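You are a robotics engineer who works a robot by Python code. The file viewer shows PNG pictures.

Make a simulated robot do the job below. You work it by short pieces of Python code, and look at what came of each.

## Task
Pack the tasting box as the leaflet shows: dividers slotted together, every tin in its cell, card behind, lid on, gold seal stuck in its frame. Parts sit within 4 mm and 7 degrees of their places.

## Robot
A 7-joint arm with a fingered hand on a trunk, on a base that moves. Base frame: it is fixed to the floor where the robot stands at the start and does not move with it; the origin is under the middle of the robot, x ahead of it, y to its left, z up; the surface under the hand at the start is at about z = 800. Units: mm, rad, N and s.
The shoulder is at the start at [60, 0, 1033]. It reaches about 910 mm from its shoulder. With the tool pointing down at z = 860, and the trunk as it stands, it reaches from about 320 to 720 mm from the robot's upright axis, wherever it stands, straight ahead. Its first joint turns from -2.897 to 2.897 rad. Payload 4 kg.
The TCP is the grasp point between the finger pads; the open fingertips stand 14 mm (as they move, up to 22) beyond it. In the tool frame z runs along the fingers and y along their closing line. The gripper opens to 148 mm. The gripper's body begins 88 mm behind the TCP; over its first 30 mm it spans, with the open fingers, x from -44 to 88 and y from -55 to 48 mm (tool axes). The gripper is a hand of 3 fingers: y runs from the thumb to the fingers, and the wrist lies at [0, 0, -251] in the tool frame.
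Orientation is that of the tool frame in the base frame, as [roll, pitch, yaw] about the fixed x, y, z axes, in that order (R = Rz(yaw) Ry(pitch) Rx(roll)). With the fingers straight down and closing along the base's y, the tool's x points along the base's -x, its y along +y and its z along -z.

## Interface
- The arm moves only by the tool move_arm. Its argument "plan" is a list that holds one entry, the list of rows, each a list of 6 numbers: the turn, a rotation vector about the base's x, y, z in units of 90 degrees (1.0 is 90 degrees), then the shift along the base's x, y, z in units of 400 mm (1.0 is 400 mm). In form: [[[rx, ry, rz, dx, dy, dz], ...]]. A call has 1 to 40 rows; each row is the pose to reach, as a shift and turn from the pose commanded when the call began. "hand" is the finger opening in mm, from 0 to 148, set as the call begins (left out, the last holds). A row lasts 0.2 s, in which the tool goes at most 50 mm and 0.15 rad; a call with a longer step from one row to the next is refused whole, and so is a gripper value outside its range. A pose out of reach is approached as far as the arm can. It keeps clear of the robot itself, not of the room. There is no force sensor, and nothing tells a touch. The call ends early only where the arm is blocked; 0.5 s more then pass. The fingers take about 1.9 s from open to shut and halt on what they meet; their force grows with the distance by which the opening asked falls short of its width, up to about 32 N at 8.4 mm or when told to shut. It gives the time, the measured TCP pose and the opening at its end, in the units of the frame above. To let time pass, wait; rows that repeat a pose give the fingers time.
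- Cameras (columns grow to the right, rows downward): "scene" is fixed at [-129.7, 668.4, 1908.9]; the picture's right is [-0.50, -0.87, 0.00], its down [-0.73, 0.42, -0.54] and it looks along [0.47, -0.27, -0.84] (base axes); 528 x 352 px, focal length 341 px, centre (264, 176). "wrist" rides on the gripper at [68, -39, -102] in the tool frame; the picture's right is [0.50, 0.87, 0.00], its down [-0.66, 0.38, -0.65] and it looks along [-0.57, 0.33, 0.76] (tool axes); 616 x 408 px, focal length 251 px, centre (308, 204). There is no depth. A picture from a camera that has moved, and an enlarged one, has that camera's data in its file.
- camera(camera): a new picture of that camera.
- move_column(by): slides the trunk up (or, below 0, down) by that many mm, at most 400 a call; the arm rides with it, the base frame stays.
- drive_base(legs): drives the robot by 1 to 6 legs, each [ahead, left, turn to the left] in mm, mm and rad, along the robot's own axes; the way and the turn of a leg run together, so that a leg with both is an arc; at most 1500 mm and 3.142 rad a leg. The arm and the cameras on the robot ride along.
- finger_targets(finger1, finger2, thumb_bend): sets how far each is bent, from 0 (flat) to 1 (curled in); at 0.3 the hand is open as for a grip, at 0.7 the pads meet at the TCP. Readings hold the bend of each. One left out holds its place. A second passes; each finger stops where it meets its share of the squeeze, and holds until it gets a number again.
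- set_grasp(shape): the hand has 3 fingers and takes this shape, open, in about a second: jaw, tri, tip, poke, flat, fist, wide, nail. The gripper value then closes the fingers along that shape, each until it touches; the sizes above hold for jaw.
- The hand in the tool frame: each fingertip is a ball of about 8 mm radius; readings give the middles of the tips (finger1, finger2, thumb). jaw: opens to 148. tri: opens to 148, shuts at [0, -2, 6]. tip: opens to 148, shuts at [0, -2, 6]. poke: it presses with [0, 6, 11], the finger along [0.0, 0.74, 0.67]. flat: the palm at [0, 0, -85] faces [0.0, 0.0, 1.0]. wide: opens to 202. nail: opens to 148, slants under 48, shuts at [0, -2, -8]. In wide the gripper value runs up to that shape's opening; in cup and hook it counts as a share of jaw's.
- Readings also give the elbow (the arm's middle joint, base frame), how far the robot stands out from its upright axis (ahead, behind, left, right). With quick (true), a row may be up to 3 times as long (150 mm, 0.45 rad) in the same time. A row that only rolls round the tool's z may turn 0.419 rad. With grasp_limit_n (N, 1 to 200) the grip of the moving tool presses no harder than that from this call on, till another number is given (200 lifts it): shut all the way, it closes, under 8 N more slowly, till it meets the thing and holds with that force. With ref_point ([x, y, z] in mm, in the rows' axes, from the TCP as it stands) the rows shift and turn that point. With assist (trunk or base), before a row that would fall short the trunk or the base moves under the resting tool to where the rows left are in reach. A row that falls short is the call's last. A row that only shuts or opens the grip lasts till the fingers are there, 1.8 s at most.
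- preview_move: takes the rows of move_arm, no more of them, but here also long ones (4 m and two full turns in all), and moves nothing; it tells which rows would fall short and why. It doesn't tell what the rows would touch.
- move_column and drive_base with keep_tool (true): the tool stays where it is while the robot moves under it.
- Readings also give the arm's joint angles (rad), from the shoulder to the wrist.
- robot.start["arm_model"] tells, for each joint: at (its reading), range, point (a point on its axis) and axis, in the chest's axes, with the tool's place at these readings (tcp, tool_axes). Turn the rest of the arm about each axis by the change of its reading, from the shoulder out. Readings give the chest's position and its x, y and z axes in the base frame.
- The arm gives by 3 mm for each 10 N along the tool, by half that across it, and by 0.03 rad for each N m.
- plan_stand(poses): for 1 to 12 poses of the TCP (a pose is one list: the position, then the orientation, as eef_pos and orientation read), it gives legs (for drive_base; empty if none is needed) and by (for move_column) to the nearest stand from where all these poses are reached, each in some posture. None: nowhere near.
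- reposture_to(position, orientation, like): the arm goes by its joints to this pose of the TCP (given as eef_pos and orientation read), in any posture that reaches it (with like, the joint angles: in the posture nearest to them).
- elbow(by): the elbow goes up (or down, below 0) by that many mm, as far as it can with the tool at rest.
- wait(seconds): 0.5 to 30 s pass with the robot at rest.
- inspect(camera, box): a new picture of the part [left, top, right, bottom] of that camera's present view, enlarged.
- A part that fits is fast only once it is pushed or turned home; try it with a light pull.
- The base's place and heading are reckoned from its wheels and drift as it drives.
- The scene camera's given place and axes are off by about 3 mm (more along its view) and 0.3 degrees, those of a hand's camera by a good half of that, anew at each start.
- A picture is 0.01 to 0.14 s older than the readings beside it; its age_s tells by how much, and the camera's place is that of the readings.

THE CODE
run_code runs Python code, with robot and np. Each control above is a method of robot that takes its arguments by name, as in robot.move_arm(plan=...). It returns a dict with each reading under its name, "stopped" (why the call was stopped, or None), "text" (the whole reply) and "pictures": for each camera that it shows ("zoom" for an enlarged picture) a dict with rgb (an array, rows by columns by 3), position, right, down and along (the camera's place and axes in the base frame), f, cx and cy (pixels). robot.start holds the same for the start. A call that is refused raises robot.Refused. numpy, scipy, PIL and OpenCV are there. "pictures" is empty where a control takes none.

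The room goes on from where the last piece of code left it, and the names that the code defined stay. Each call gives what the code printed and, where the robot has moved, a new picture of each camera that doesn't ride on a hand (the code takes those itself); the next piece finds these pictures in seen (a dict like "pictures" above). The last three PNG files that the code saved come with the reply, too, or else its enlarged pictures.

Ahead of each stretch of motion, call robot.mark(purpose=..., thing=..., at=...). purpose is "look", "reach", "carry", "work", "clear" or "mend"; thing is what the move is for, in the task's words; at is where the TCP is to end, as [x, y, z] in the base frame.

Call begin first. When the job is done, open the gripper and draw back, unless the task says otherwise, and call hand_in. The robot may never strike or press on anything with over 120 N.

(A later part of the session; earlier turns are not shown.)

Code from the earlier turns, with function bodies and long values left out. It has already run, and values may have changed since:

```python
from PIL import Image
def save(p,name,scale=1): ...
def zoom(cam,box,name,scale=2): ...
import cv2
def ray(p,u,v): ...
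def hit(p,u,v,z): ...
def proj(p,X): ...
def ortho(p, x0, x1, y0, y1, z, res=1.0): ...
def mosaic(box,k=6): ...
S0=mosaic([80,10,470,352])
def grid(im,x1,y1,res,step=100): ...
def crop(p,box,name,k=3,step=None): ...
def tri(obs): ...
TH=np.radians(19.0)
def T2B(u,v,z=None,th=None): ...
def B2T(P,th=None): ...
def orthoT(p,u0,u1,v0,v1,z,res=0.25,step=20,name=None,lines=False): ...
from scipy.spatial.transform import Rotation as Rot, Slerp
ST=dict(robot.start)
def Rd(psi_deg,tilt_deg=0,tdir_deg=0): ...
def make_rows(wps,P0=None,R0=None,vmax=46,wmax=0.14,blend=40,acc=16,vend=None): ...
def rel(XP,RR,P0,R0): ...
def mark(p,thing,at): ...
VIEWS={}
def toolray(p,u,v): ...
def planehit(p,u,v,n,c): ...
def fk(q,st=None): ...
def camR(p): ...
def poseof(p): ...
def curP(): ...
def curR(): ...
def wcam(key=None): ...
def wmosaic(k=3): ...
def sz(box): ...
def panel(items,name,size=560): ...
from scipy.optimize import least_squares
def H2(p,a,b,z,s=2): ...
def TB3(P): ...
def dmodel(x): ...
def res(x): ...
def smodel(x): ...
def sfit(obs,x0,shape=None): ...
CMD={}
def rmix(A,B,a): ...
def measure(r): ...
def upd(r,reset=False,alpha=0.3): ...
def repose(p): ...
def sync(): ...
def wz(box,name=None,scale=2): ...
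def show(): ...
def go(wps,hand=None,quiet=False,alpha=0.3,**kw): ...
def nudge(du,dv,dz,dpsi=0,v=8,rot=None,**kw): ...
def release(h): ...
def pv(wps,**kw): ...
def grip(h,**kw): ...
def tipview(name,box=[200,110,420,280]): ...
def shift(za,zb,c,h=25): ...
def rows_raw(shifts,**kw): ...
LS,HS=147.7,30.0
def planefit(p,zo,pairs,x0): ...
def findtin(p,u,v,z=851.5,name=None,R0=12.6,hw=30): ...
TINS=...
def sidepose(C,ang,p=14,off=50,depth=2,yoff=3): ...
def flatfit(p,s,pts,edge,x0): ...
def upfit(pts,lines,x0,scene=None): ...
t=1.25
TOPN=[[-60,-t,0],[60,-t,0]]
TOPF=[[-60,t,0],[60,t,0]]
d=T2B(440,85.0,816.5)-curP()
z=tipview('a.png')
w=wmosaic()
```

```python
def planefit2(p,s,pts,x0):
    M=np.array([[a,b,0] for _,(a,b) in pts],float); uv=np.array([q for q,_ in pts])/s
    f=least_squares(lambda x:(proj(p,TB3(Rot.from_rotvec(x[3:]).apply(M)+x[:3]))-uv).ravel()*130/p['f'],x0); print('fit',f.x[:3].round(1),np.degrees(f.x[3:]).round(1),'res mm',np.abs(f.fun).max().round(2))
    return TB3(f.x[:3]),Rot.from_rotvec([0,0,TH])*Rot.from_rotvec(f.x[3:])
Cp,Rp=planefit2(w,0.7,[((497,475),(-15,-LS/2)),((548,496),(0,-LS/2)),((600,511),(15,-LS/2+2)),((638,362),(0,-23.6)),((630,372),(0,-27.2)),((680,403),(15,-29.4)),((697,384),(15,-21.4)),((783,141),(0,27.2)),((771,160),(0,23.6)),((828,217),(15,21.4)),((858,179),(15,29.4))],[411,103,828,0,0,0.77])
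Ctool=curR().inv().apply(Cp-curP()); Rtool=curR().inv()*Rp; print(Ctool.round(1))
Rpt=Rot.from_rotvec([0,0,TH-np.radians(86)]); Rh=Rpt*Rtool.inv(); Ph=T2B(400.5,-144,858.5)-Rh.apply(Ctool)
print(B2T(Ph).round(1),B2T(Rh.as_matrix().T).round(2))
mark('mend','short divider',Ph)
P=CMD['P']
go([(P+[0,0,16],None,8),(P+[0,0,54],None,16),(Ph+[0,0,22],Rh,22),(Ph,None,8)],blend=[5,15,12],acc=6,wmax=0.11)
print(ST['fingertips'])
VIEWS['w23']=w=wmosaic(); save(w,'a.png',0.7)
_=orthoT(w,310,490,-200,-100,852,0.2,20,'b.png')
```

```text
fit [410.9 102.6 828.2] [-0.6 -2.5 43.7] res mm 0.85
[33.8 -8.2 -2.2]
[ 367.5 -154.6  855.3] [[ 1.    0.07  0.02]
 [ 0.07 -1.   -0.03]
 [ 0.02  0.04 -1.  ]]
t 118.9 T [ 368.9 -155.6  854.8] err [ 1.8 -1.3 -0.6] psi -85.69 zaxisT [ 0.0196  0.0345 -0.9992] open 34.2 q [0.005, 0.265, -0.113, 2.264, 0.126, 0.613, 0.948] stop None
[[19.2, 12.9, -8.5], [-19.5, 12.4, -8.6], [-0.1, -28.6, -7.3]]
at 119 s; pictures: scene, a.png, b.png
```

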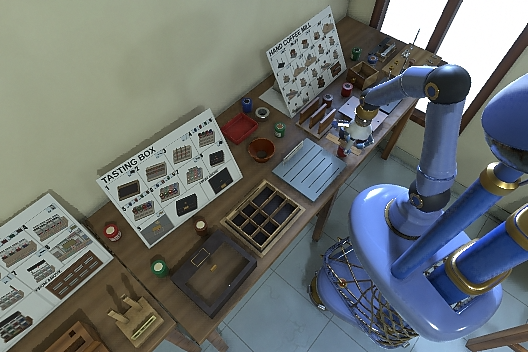

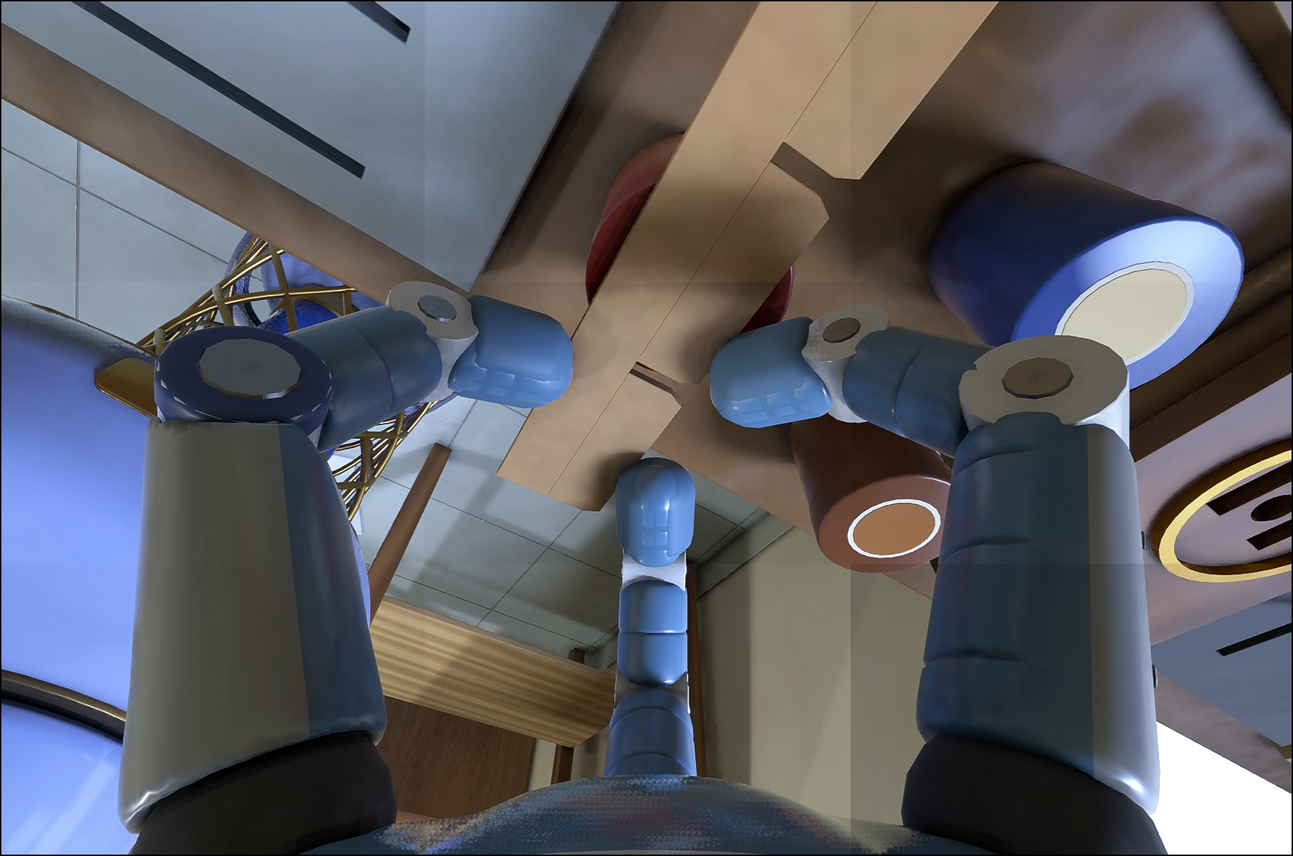

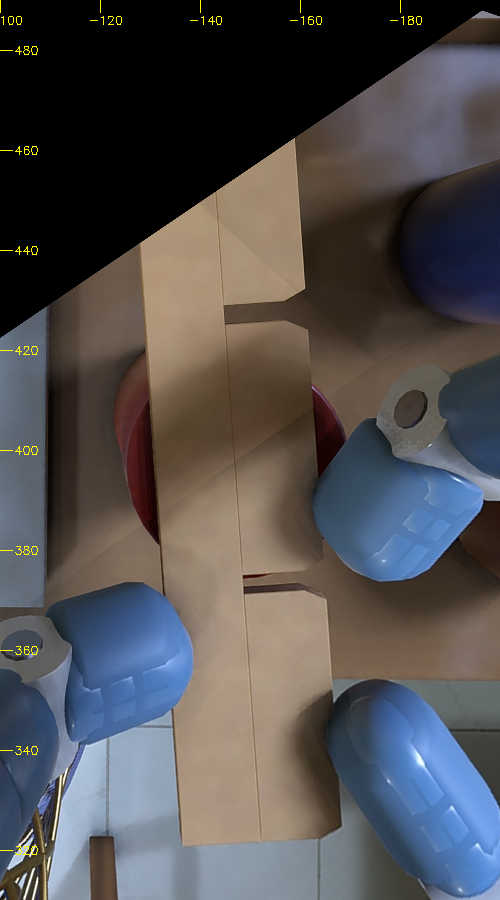

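```python
nudge(0,0,-3.8,v=3,alpha=0)
release(52); r=upd(robot.wait(seconds=0.5),alpha=0); print(ST['fingertips'])
w=wmosaic(); _=orthoT(w,310,490,-200,-100,853.7,0.2,20,'b.png')
P=CMD['P']
pv([(P+T2B(0,0,14),None,6),(P+T2B(8,8,45),Rd(-70)),(T2B(415,-95,920),Rd(20,25,-86)),(T2B(445,-88,893),Rd(94,76,-86)),(T2B(445,-91,853),None)],blend=[2,8,20,10])
```

```text
t 119.6 T [ 368.7 -155.4  850.9] err [ 1.  -0.6 -0.5] psi -85.53 zaxisT [ 0.0208  0.0358 -0.9991] open 34.5 q [0.007, 0.276, -0.112, 2.267, 0.129, 0.599, 0.944] stop None
[[29.6, 17.1, -5.9], [-29.5, 17.4, -5.7], [0.0, -34.8, -5.7]]
31 rows; would fall short: row 29, 30, 31 (row 29: joint 4 at its end (1 is at the shoulder); short by 2.0 mm and 2.182 rad; another posture of the arm reaches the last pose; with assist the robot looks for a place from which the rows are in reach)
fingertips at the last pose, as now bent (base frame): [[421.0, 57.0, 838.0], [474.0, 79.0, 838.0], [452.0, 57.0, 887.0]]
at 122 s; pictures: scene, b.png
```

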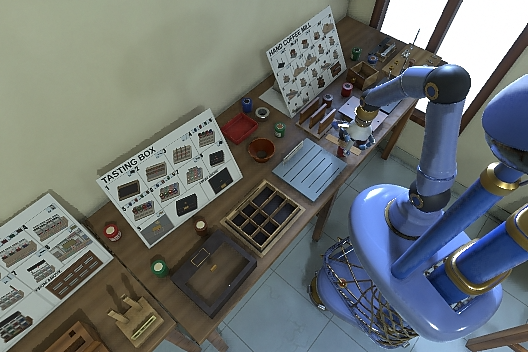

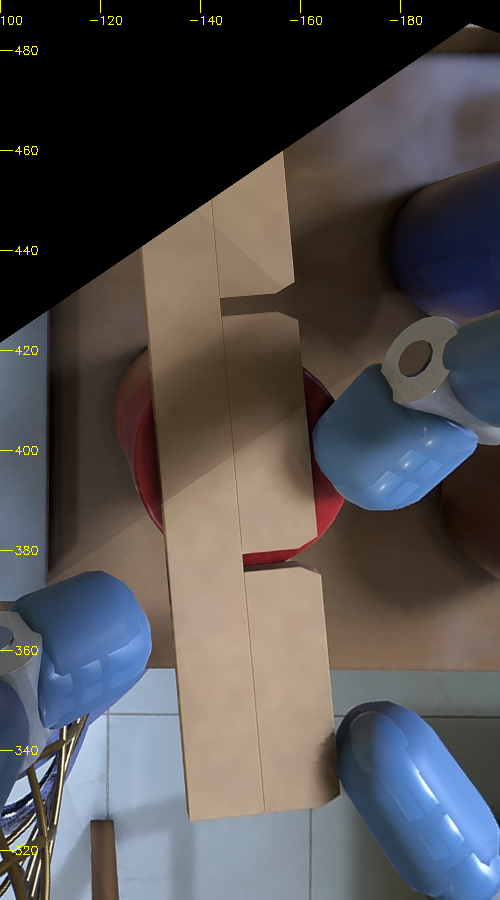

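```python
Pg,Rg=sidepose([403.2,-146.3,852.6],5.0,yoff=1.2); Ppre=Pg+Rg.apply([0,0,-32])+[0,0,-5]
P=CMD['P']
W1=[(P+T2B(0,-1,14),None,6),(P+T2B(8,8,42),Rd(-70)),(T2B(395,-120,908),Rd(10)),(T2B(415,-95,915),Rd(94,25,-86))]
pv(W1,blend=[2,8,20])
pv(W1+[(Ppre+T2B(0,5,40),Rg),(Ppre,None,8)],blend=[2,8,20,0,10])
```

```text
28 rows; would fall short: row 28 (row 28: joint 2, 6, 7 at its end (1 is at the shoulder); short by 1.0 mm and 0.367 rad; another posture of the arm reaches the last pose; with assist the robot looks for a place from which the rows are in reach)
fingertips at the last pose, as now bent (base frame): [[390.0, 50.0, 913.0], [444.0, 73.0, 913.0], [435.0, 19.0, 935.0]]
39 rows; would fall short: row 27, 28, 29, 30, 31, 32, 33, 34, 35, 36, 37, 38, 39 (row 27: joint 2, 7 at its end (1 is at the shoulder); short by 1.0 mm and 0.419 rad; another posture of the arm reaches the last pose; with assist the robot looks for a place from which the rows are in reach)
fingertips at the last pose, as now bent (base frame): [[427.0, 51.0, 838.0], [480.0, 74.0, 838.0], [458.0, 52.0, 888.0]]
at 122 s; pictures: scene
```

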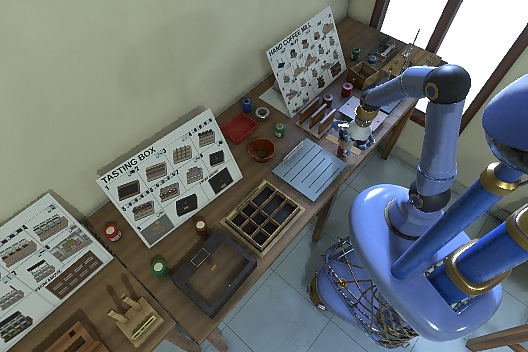

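```python
def rel(XP,RR,P0,R0):
    V=(RR*R0.inv()).as_rotvec(); prev=np.zeros(3)
    for i in range(len(V)):
        n=np.linalg.norm(V[i])
        if n>1e-6:
            c=[V[i]/n*(n+2*np.pi*k) for k in(-1,0,1)]; V[i]=min(c,key=lambda x:np.linalg.norm(x-prev))
        prev=V[i]
    return np.c_[V/(np.pi/2),(XP-P0)/400].tolist()
W1=[(P+T2B(0,-1,14),None,6),(P+T2B(8,8,42),Rd(-70)),(T2B(415,-95,918),Rd(50,15,-86))]
pv(W1,blend=[2,8])
pv(W1+[(T2B(430,-90,905),Rd(90,45,-86)),(Ppre+T2B(0,5,35),Rg),(Ppre,None,8)],blend=[2,8,0,10,10])
```

```text
22 rows; every row is in reach
fingertips at the last pose, as now bent (base frame): [[403.0, 72.0, 915.0], [457.0, 52.0, 926.0], [411.0, 16.0, 930.0]]
36 rows; every row is in reach
fingertips at the last pose, as now bent (base frame): [[427.0, 51.0, 838.0], [480.0, 74.0, 838.0], [458.0, 52.0, 888.0]]
at 122 s; pictures: scene
```

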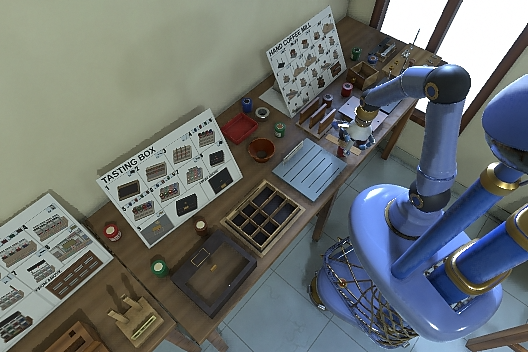

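```python
mark('mend','short divider',Pg)
go(W1,blend=[2,8])
r=upd(robot.set_grasp(shape='jaw'),alpha=0)
go([(T2B(430,-90,912),Rd(90,45,-86)),(Ppre+T2B(0,5,35),Rg),(Ppre,None,8)],hand=24,grasp_limit_n=15,blend=12,wmax=0.12)
print(ST['fingertips'])
za=wz([270,0,410,175],'a.png',3)
```

```text
t 126.4 T [414.9 -94.1 917.7] err [-0.1  1.2 -0.4] psi 48.95 zaxisT [ 0.0134 -0.2592 -0.9657] open 52.6 q [-0.101, 0.188, 0.22, 2.152, -0.415, 0.834, -0.6] stop None
t 131.7 T [447.7 -97.9 853.3] err [-1.8 -0.2 -0.5] psi 95.61 zaxisT [ 0.0805 -0.9656 -0.2473] open 24.8 q [-0.632, 0.892, 0.133, 1.981, -1.248, 1.504, -0.234] stop None
[[16.4, 9.2, 6.2], [-16.5, 10.7, 6.3], [-0.4, -19.9, 6.0]]
at 132 s; pictures: scene, a.png
```

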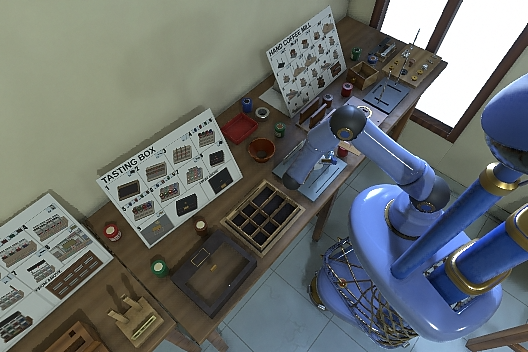

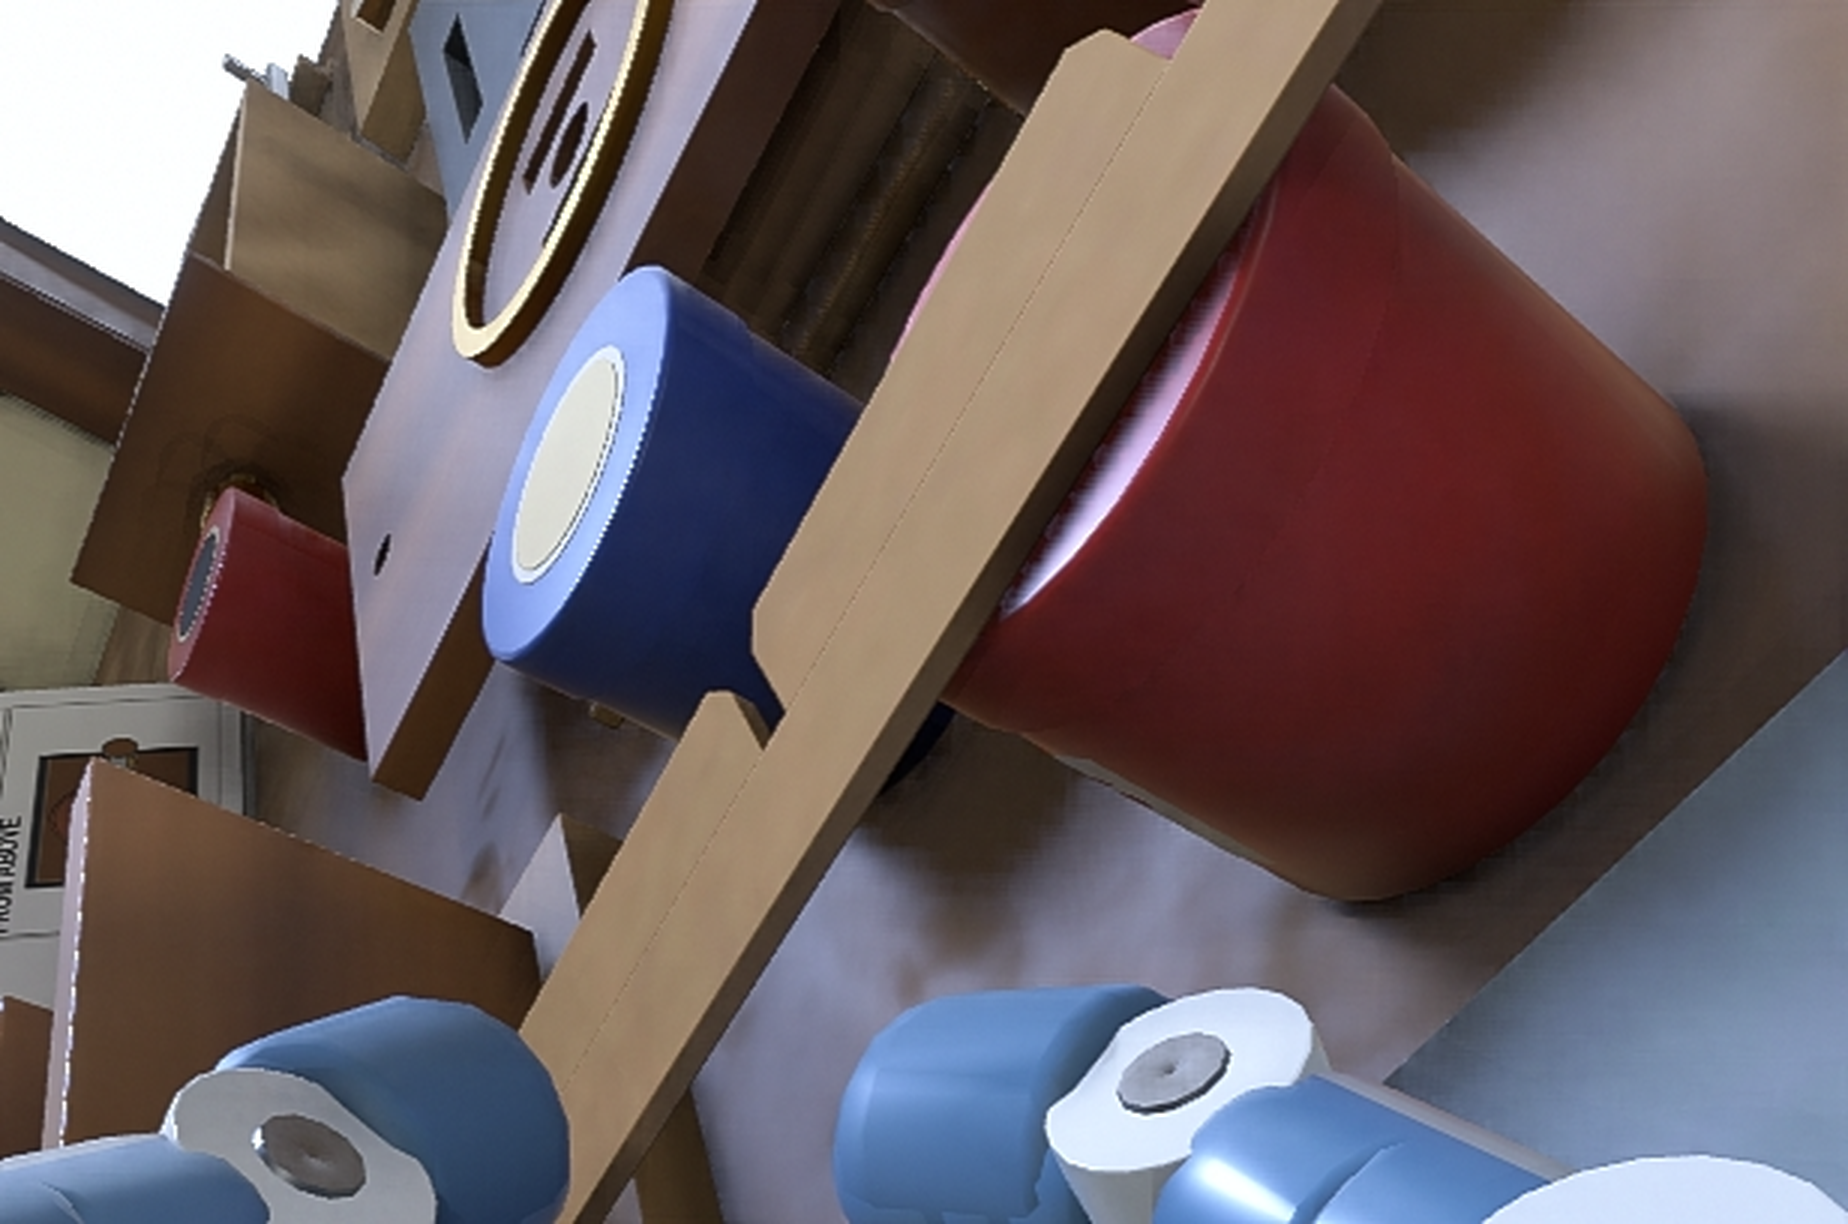

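```python
xf=flatfit(za,3,[((785,711),(0,23.6)),((765,749),(0,27.2)),((1171,60),(0,-23.6)),((755,609),(15,21.4)),((709,691),(15,29.4)),((1067,50),(15,-21.4))],[(1340,0),(570,1210)],[403,-146,854,5])
assert abs(xf[2]-853.5)<2 and abs(xf[1]+146)<4
Pg,Rg=sidepose([xf[0],xf[1],xf[2]-1.25],xf[3],yoff=1.8,off=50.5)
print(B2T(Pg).round(1))
d=Pg-curP()
go([(CMD['P']+d*[0.3,0.3,1],Rg,6),(CMD['P']+d,None,6)],blend=3,alpha=0)
grip(0,grasp_limit_n=5)
r=upd(robot.wait(seconds=0.5),alpha=0); print(ST['opening'],ST['fingertips'],ST['bend'])
za=wz([250,0,410,230],'b.png',2)
```

```text
[ 398.   -144.74  852.34    5.03] [-0.  -0.5 -1.2 -0.  -0.3  0.3 -0.1 -1.1 -0.6 -0.2 -0.   0.  -0.7 -1.8]
[ 447.1 -126.9  848.9]
t 133.2 T [ 447.6 -126.9  849.4] err [-0.5 -0.2  0.5] psi 94.53 zaxisT [ 0.0826 -0.9676 -0.2386] open 24.8 q [-0.595, 0.894, 0.096, 2.016, -1.302, 1.461, -0.209] stop None
opening 2.3 tips [[6.8, 4.3, 5.6], [-5.6, 6.1, 4.8], [0.2, -9.9, 5.9]] stop None
2.3 [[6.8, 4.3, 5.6], [-5.8, 4.7, 6.2], [0.2, -9.9, 5.9]] [0.7, 0.7, 0.69]
at 136 s; pictures: scene, b.png
```

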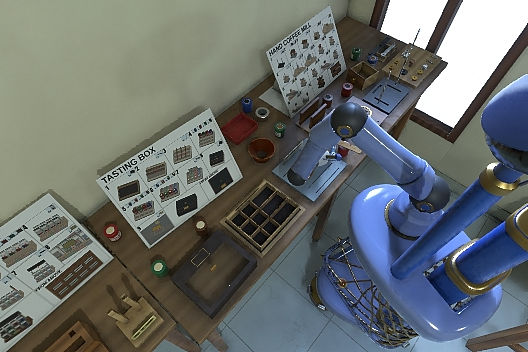

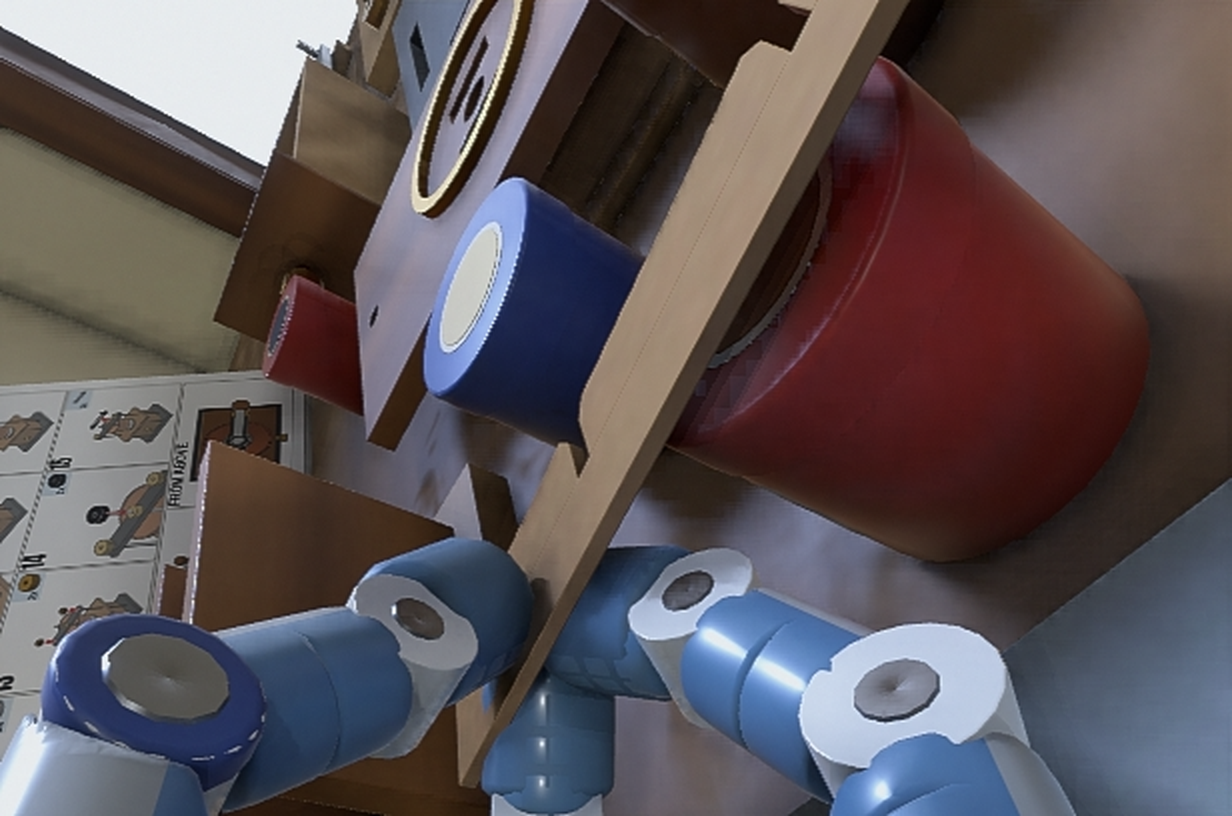

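```python
mark('carry','short divider',T2B(495,224,839))
P=CMD['P']
go([(P+T2B(0,3,16),None,5),(T2B(465,-50,887),Rd(93,35,-87),16),(T2B(485,60,888),Rd(89),22),(T2B(495,225,884),Rd(89),25)],acc=5,wmax=0.1,blend=[8,40,40]); print(ST['fingertips'])
za=wz([305,0,455,150],'a.png',2.5)
zb=wz([255,165,345,235],'b.png',2)
zs=zoom('scene',[255,178,305,218],'c.png')
```

```text
t 142.0 T [496.  225.  884.1] err [ 1.3 -0.   0.1] psi 89.10 zaxisT [ 0.0033 -0.0045 -1.    ] open 2.1 q [-0.447, 0.66, 0.565, 1.592, -0.405, 1.011, -0.75] stop None
[[5.8, 5.2, 4.7], [-5.6, 5.6, 4.6], [0.2, -9.9, 5.9]]
at 142 s; pictures: scene, a.png, b.png, c.png
```

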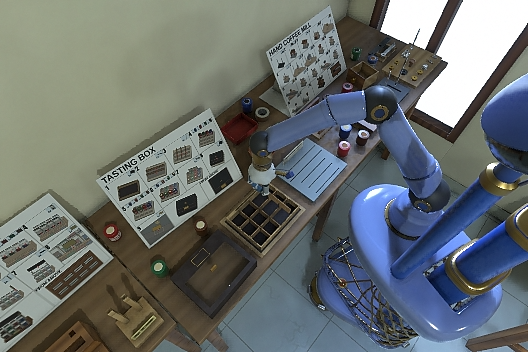

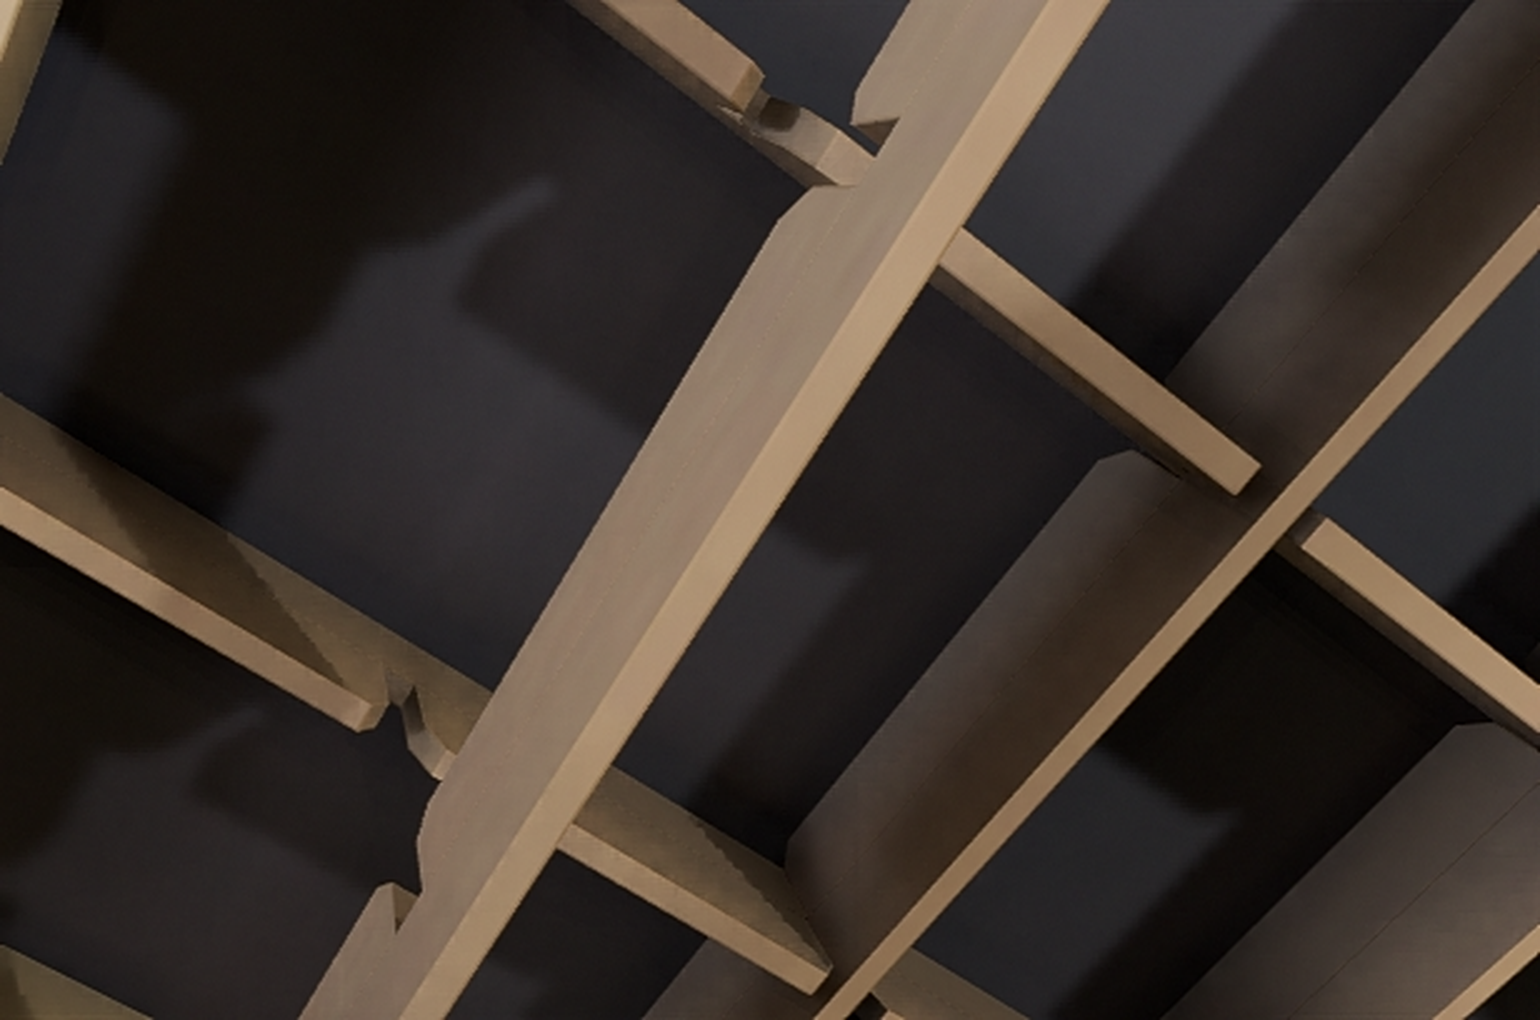

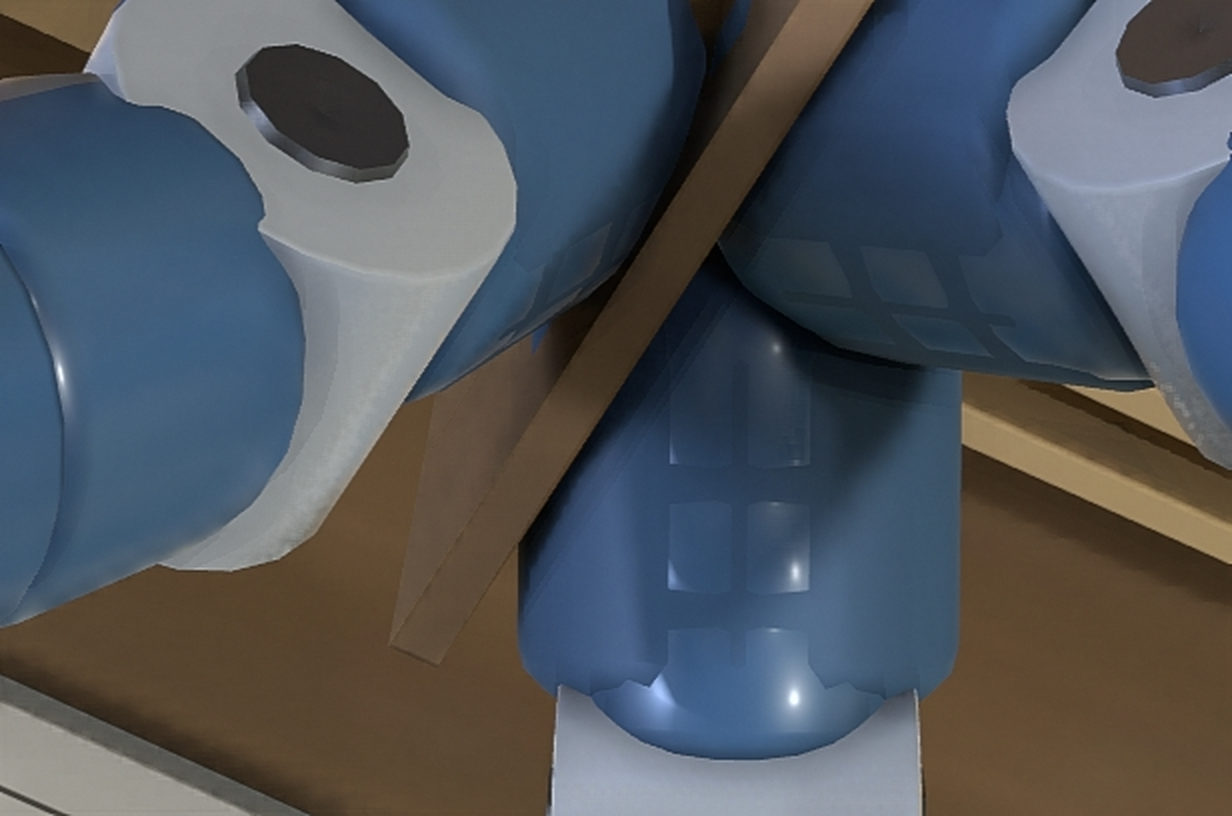

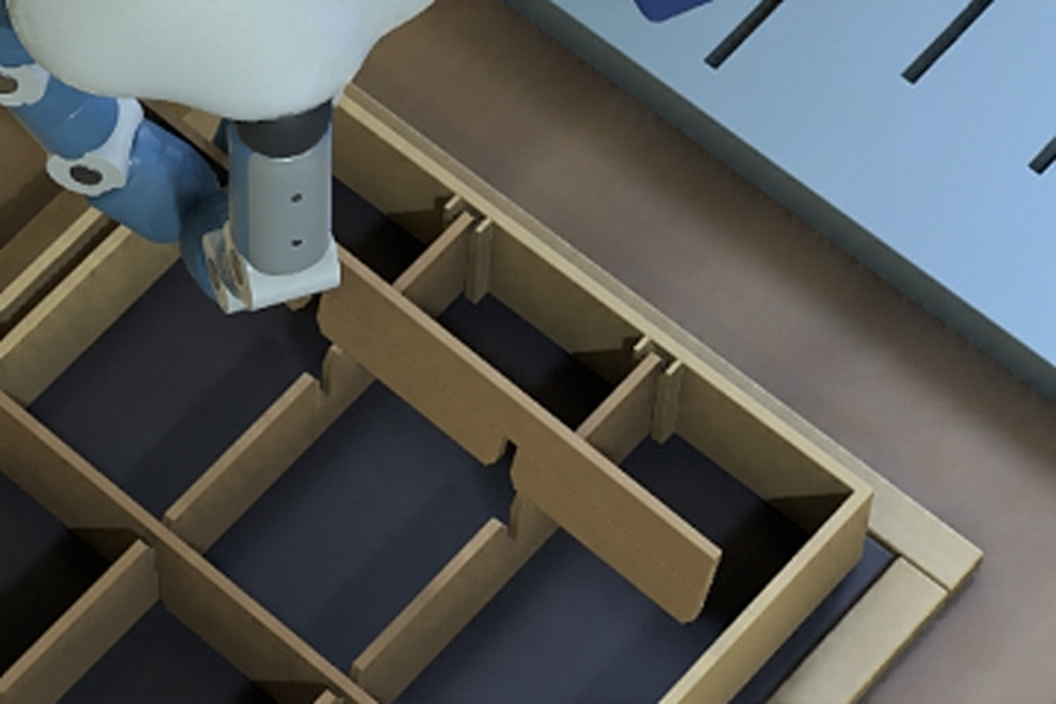

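```python
pts=[(za,2.5,(899,118),(-27.2,-t,-14.7)),(za,2.5,(857,184),(-23.6,-t,-14.7)),(za,2.5,(851,124),(-27.2,-t,-26)),(za,2.5,(855,91),(-29.4,-t,-30)),(za,2.5,(810,187),(-23.6,-t,-26)),(za,2.5,(779,218),(-21.4,-t,-30)),(za,2.5,(421,892),(23.6,-t,-14.7)),(za,2.5,(396,932),(27.2,-t,-14.7)),(za,2.5,(379,886),(29.4,-t,-30)),(zb,2,(390,644),(LS/2,-t,0)),(zb,2,(439,665),(LS/2,t,0))]
lines=[(za,2.5,(1051,0),TOPN),(za,2.5,(400,1019),TOPN),(za,2.5,(1111,0),TOPF),(za,2.5,(443,1019),TOPF)]
sc=[(zs,2,(713,561),(-LS/2,t,0)),(zs,2,(683,623),(-LS/2+2,t,-30)),(zs,2,(695,618),(-LS/2,t,-26)),(zs,2,(488,464),(-21.4,t,-30)),(zs,2,(513,486),(-29.4,t,-30)),(zs,2,(322,333),(21.4,t,-30))]
upfit(pts,lines,[446,222,885,0,0,0])
Cp,Rp=upfit(pts,lines,[446,222,885,0,0,0],sc)
for zz in(837.5,838.5):
  print(zz,'front',[H2(za,*q,zz,2.5) for q in[(752,62),(729,97),(840,132),(816,167),(1261,466),(1237,496),(1325,516),(1301,546)]])
  print(' back',[H2(za,*q,zz,2.5) for q in[(370,706),(355,729),(449,752),(436,775),(829,971),(813,995)]])
```

```text
[443.8 221.5 883.4] [ 3.68 -4.68 -0.11] [] rms 0.14 max 0.34
[444.  221.5 883.6] [ 3.7  -4.26  0.02] [-0.7 -2.3] rms 0.17 max 0.35
837.5 front [array([418.32, 218.62, 837.5 ]), array([420.61, 218.46, 837.5 ]), array([418.38, 226.52, 837.5 ]), array([420.76, 226.38, 837.5 ]), array([418.68, 269.49, 837.5 ]), array([421.08, 269.57, 837.5 ]), array([418.7 , 276.84, 837.5 ]), array([421.14, 277.01, 837.5 ])]
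 back [array([468.43, 218.07, 837.5 ]), array([470.73, 217.94, 837.5 ]), array([468.46, 226.1 , 837.5 ]), array([470.72, 226.19, 837.5 ]), array([468.43, 268.82, 837.5 ]), array([471.12, 269.16, 837.5 ])]
838.5 front [array([418.38, 218.41, 838.5 ]), array([420.65, 218.25, 838.5 ]), array([418.44, 226.26, 838.5 ]), array([420.8 , 226.12, 838.5 ]), array([418.74, 268.93, 838.5 ]), array([421.12, 269.02, 838.5 ]), array([418.75, 276.24, 838.5 ]), array([421.18, 276.4 , 838.5 ])]
 back [array([468.15, 217.86, 838.5 ]), array([470.44, 217.73, 838.5 ]), array([468.18, 225.83, 838.5 ]), array([470.42, 225.93, 838.5 ]), array([468.16, 268.27, 838.5 ]), array([470.82, 268.61, 838.5 ])]
at 142 s; pictures: none, as the robot has not moved
```

```python
Rp=Rot.from_rotvec([0,0,TH])*Rot.from_rotvec(np.radians([3.7,-4.45,-0.05])); Cp=T2B(443.9,221.5,883.5)
Ctool=curR().inv().apply(Cp-curP()); Rtool=curR().inv()*Rp
Rpt=Rot.from_rotvec([0,0,TH+np.radians(-0.45)]); Rh=Rpt*Rtool.inv(); Ph=T2B(444.7,222.3,872)-Rh.apply(Ctool); print(B2T(Ph).round(1),Ctool.round(1))
go([(CMD['P']+Ph-curP(),Rh,5)],acc=5,wmax=0.04,alpha=0.2)
Cn=curP()+curR().apply(Ctool); Rn=curR()*Rtool
print('held',B2T(Cn).round(1),np.degrees((Rot.from_rotvec([0,0,-TH])*Rn).as_rotvec()).round(2))
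za=wz([305,0,455,150],'a.png',2.5)
_=orthoT(za,400,490,190,290,837.5,0.12,10,'b.png')
zs=zoom('scene',[255,178,305,218],'c.png')
```

```text
[496.7 225.3 868.3] [52.1 -4.3  0.4]
t 144.0 T [495.8 225.7 868.4] err [-0.4  0.5  0.2] psi 88.89 zaxisT [-0.0717 -0.0666 -0.9952] open 2.1 q [-0.494, 0.747, 0.539, 1.491, -0.414, 1.121, -0.742] stop None
held [443.8 222.6 872. ] [ 0.11 -0.17 -0.42]
at 144 s; pictures: scene, a.png, b.png, c.png
```

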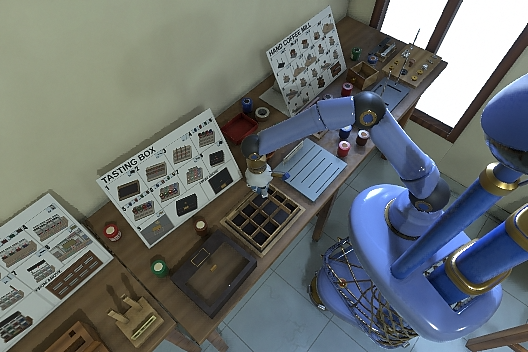

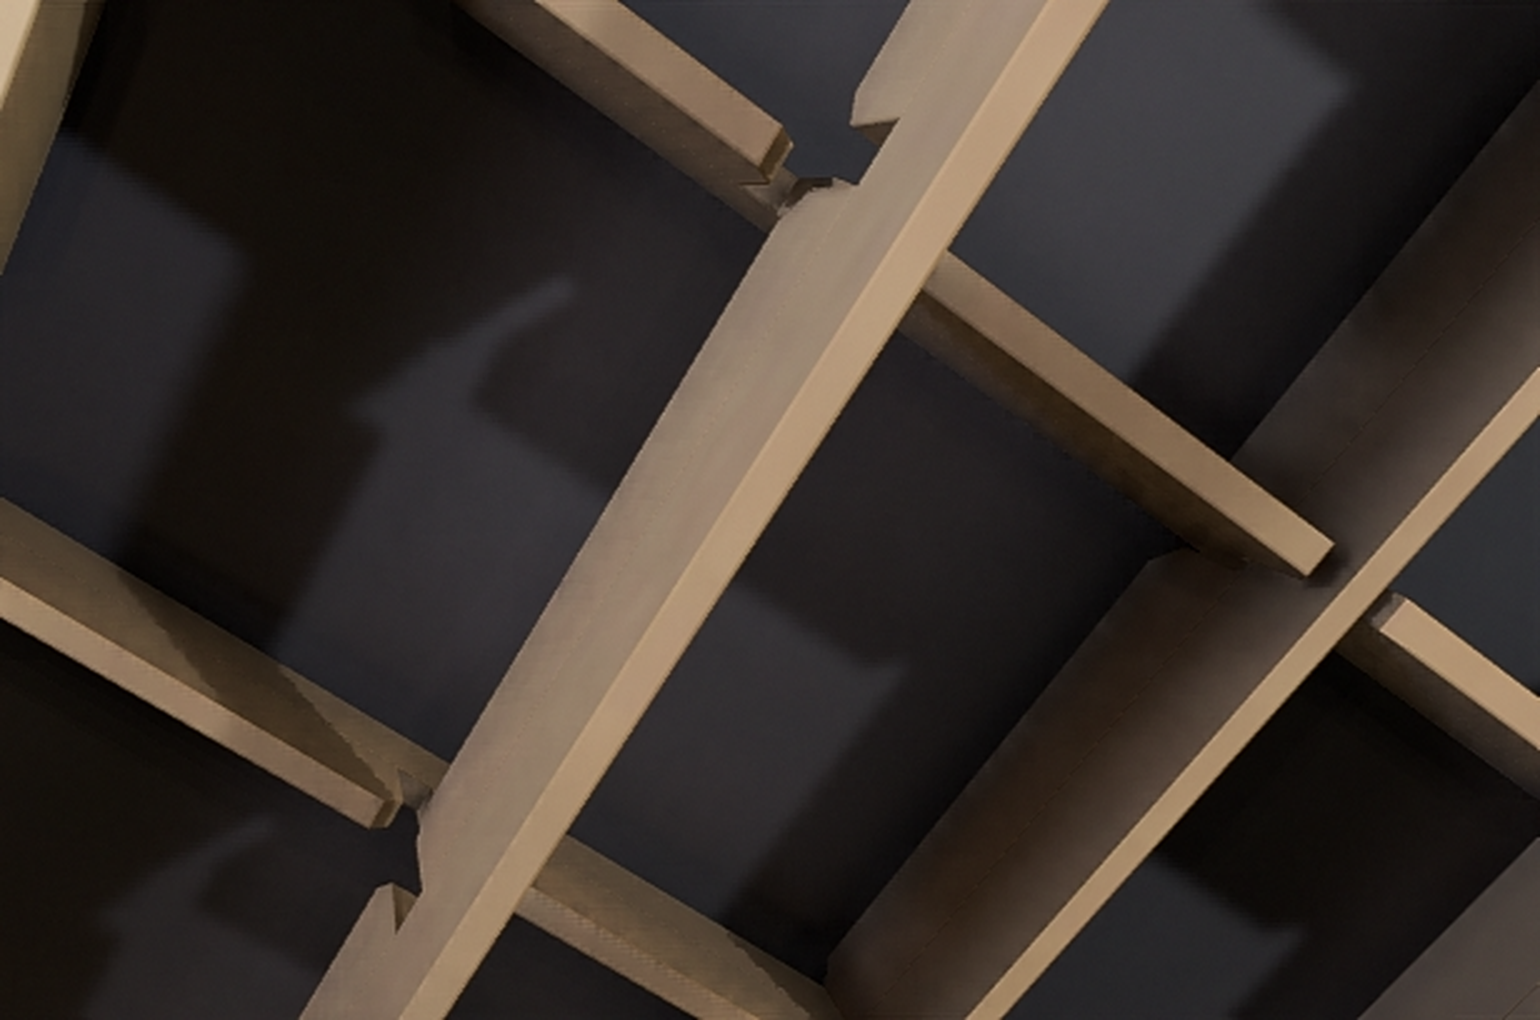

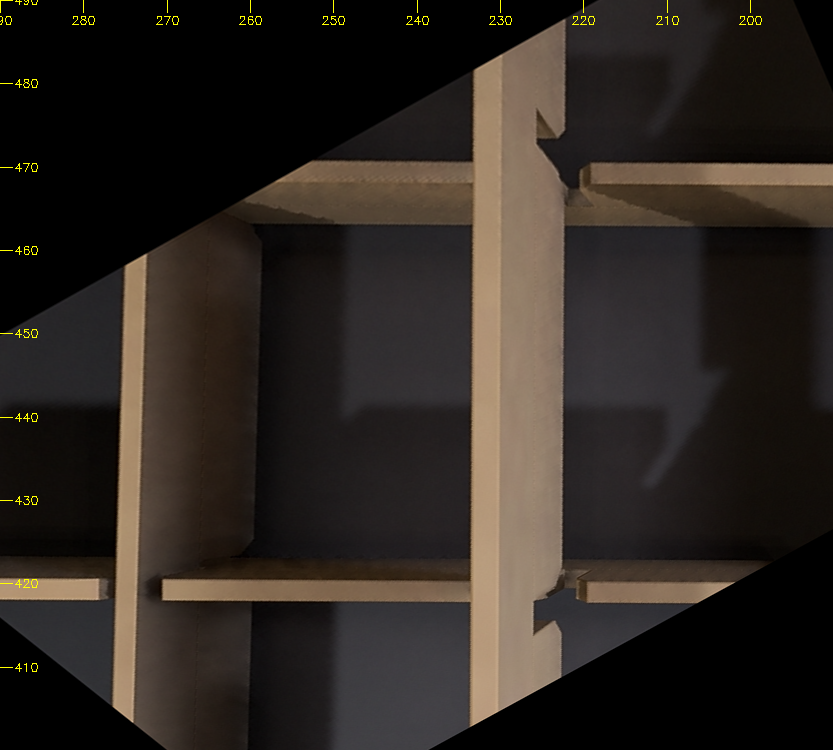

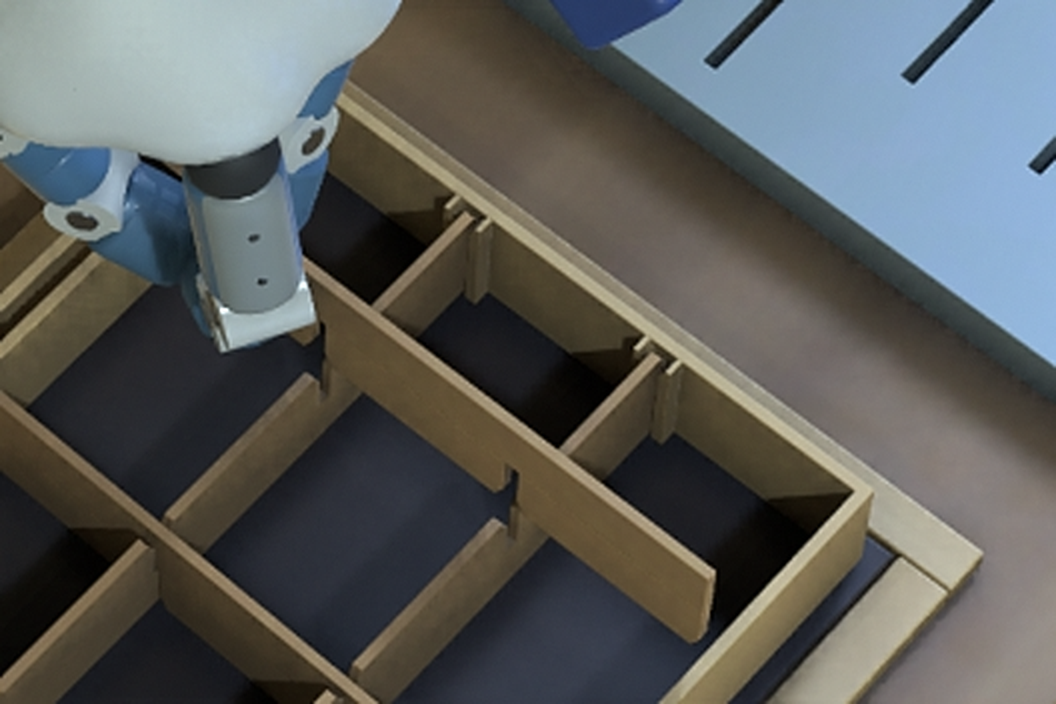

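```python
P=CMD['P']
go([(P+T2B(0.4,0.5,-3),None,4),(P+T2B(0.4,0.5,-12),None,7),(P+T2B(0.4,0.5,-31),None,6)],blend=1,alpha=0.1)
za=wz([305,0,455,150],'a.png',2)
zs=zoom('scene',[255,178,305,218],'c.png')
```

```text
t 145.6 T [496.9 225.5 837.5] err [ 0.7 -0.5  0.3] psi 88.84 zaxisT [-0.0712 -0.0638 -0.9954] open 2.2 q [-0.508, 0.794, 0.518, 1.506, -0.438, 1.058, -0.726] stop None
at 146 s; pictures: scene, a.png, c.png
```

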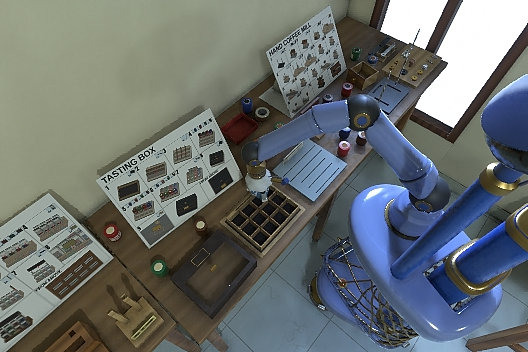

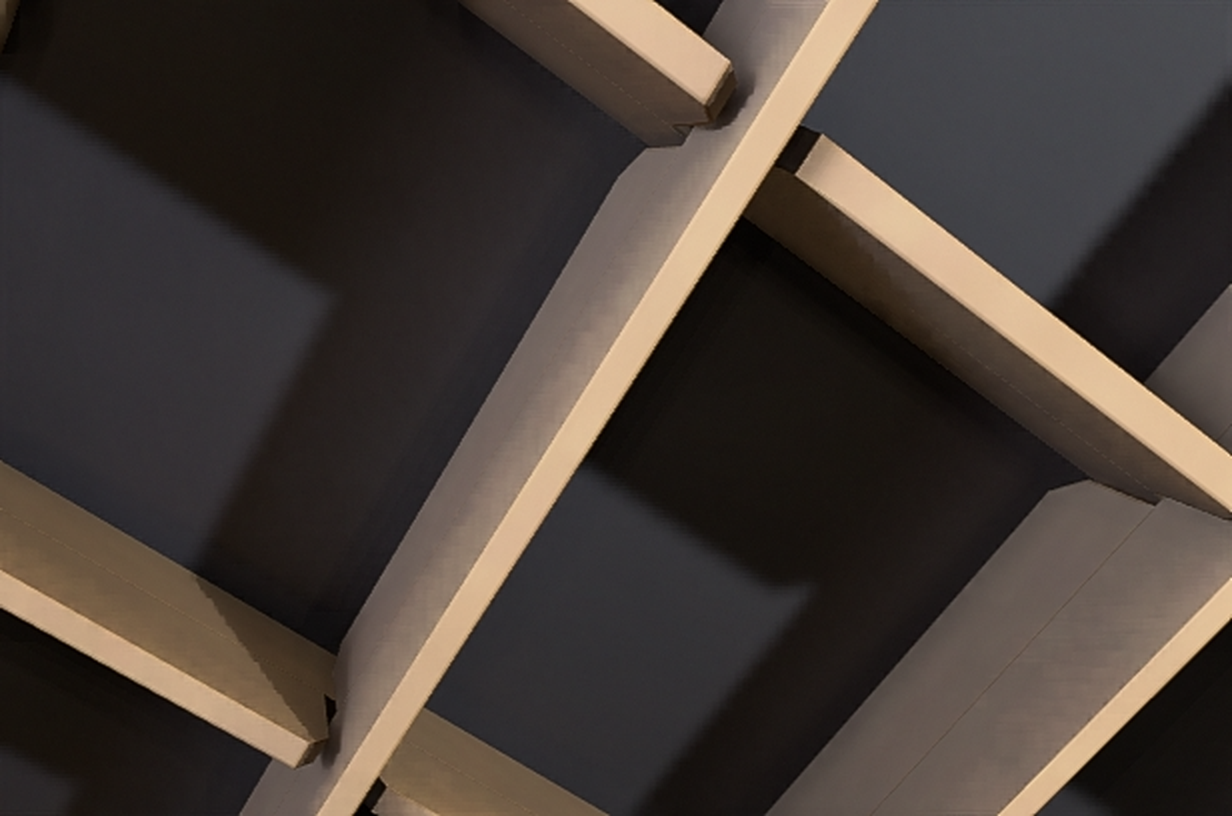

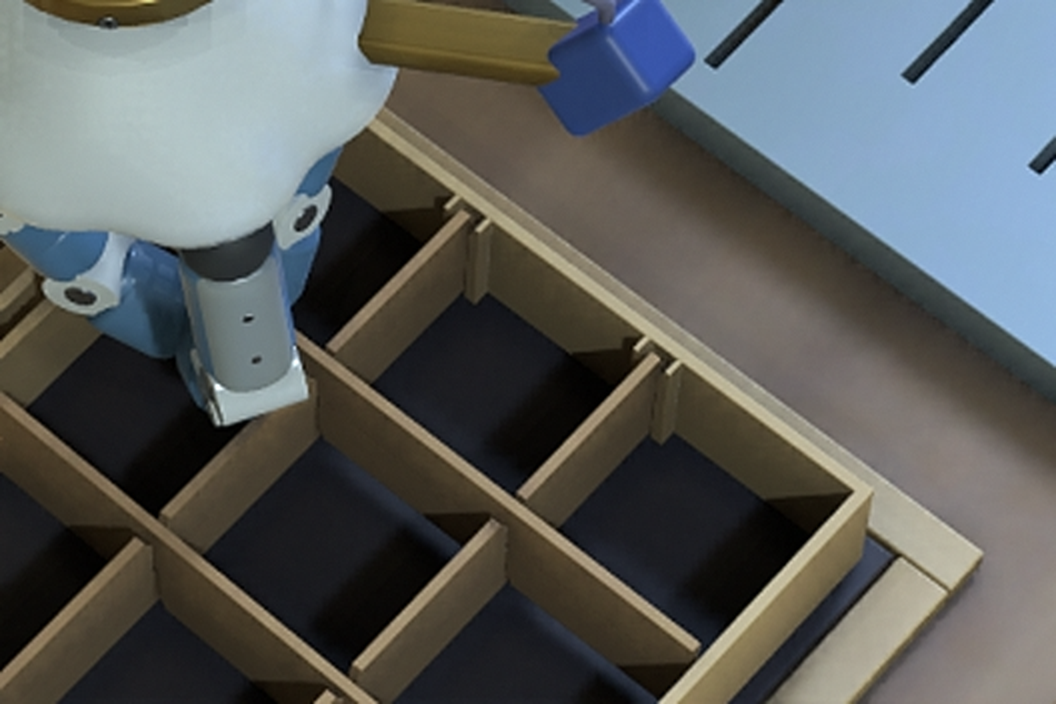

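```python
def unwrap(p,c,z0=800,z1=851,R=22,k=2):
    az=np.radians(np.arange(-180,180,1/k)+0.5/k); zs=np.arange(z1,z0,-0.5)
    A,Z=np.meshgrid(az,zs); P=TB3(np.stack([c[0]+R*np.cos(A),c[1]+R*np.sin(A),Z],-1))
    N=TB3(np.stack([np.cos(A),np.sin(A),0*A],-1)); V=np.array(p['position'])-P
    vis=((V*N).sum(-1)/np.linalg.norm(V[...,:2],axis=-1)>0.08)&((-V)@np.array(p['along'])>10)
    uv=proj(p,P).astype(np.float32)-0.5
    im=cv2.remap(np.asarray(p['rgb']).astype(np.uint8),uv[...,0],uv[...,1],cv2.INTER_CUBIC); im[~vis]=0
    return im
def strips(items,name):
    out=[]
    for lab,im in items:
        im=im.copy()
        for a in range(-180,180,30):
            x=int((a+180)*2); cv2.line(im,(x,0),(x,6),(255,255,0),1); cv2.putText(im,str(a),(x+2,12),0,0.35,(255,255,0),1)
        cv2.putText(im,lab,(300,im.shape[0]-5),0,0.45,(255,255,255),1); out.append(im)
    h=max(o.shape[0] for o in out); out=[np.pad(o,((0,h-o.shape[0]+2),(0,4),(0,0))) for o in out]
    if len(out)%2: out.append(out[0]*0)
    Image.fromarray(np.vstack([np.hstack(out[i:i+2]) for i in range(0,len(out),2)])).save(name)
strips([(k,unwrap(S0,c)) for k,c in TINS.items()],'a.png')
z=zoom('scene',[185,115,235,150],'b.png')
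z=zoom('scene',[150,170,210,210],'c.png')
```

```text
at 146 s; pictures: a.png, b.png, c.png
```

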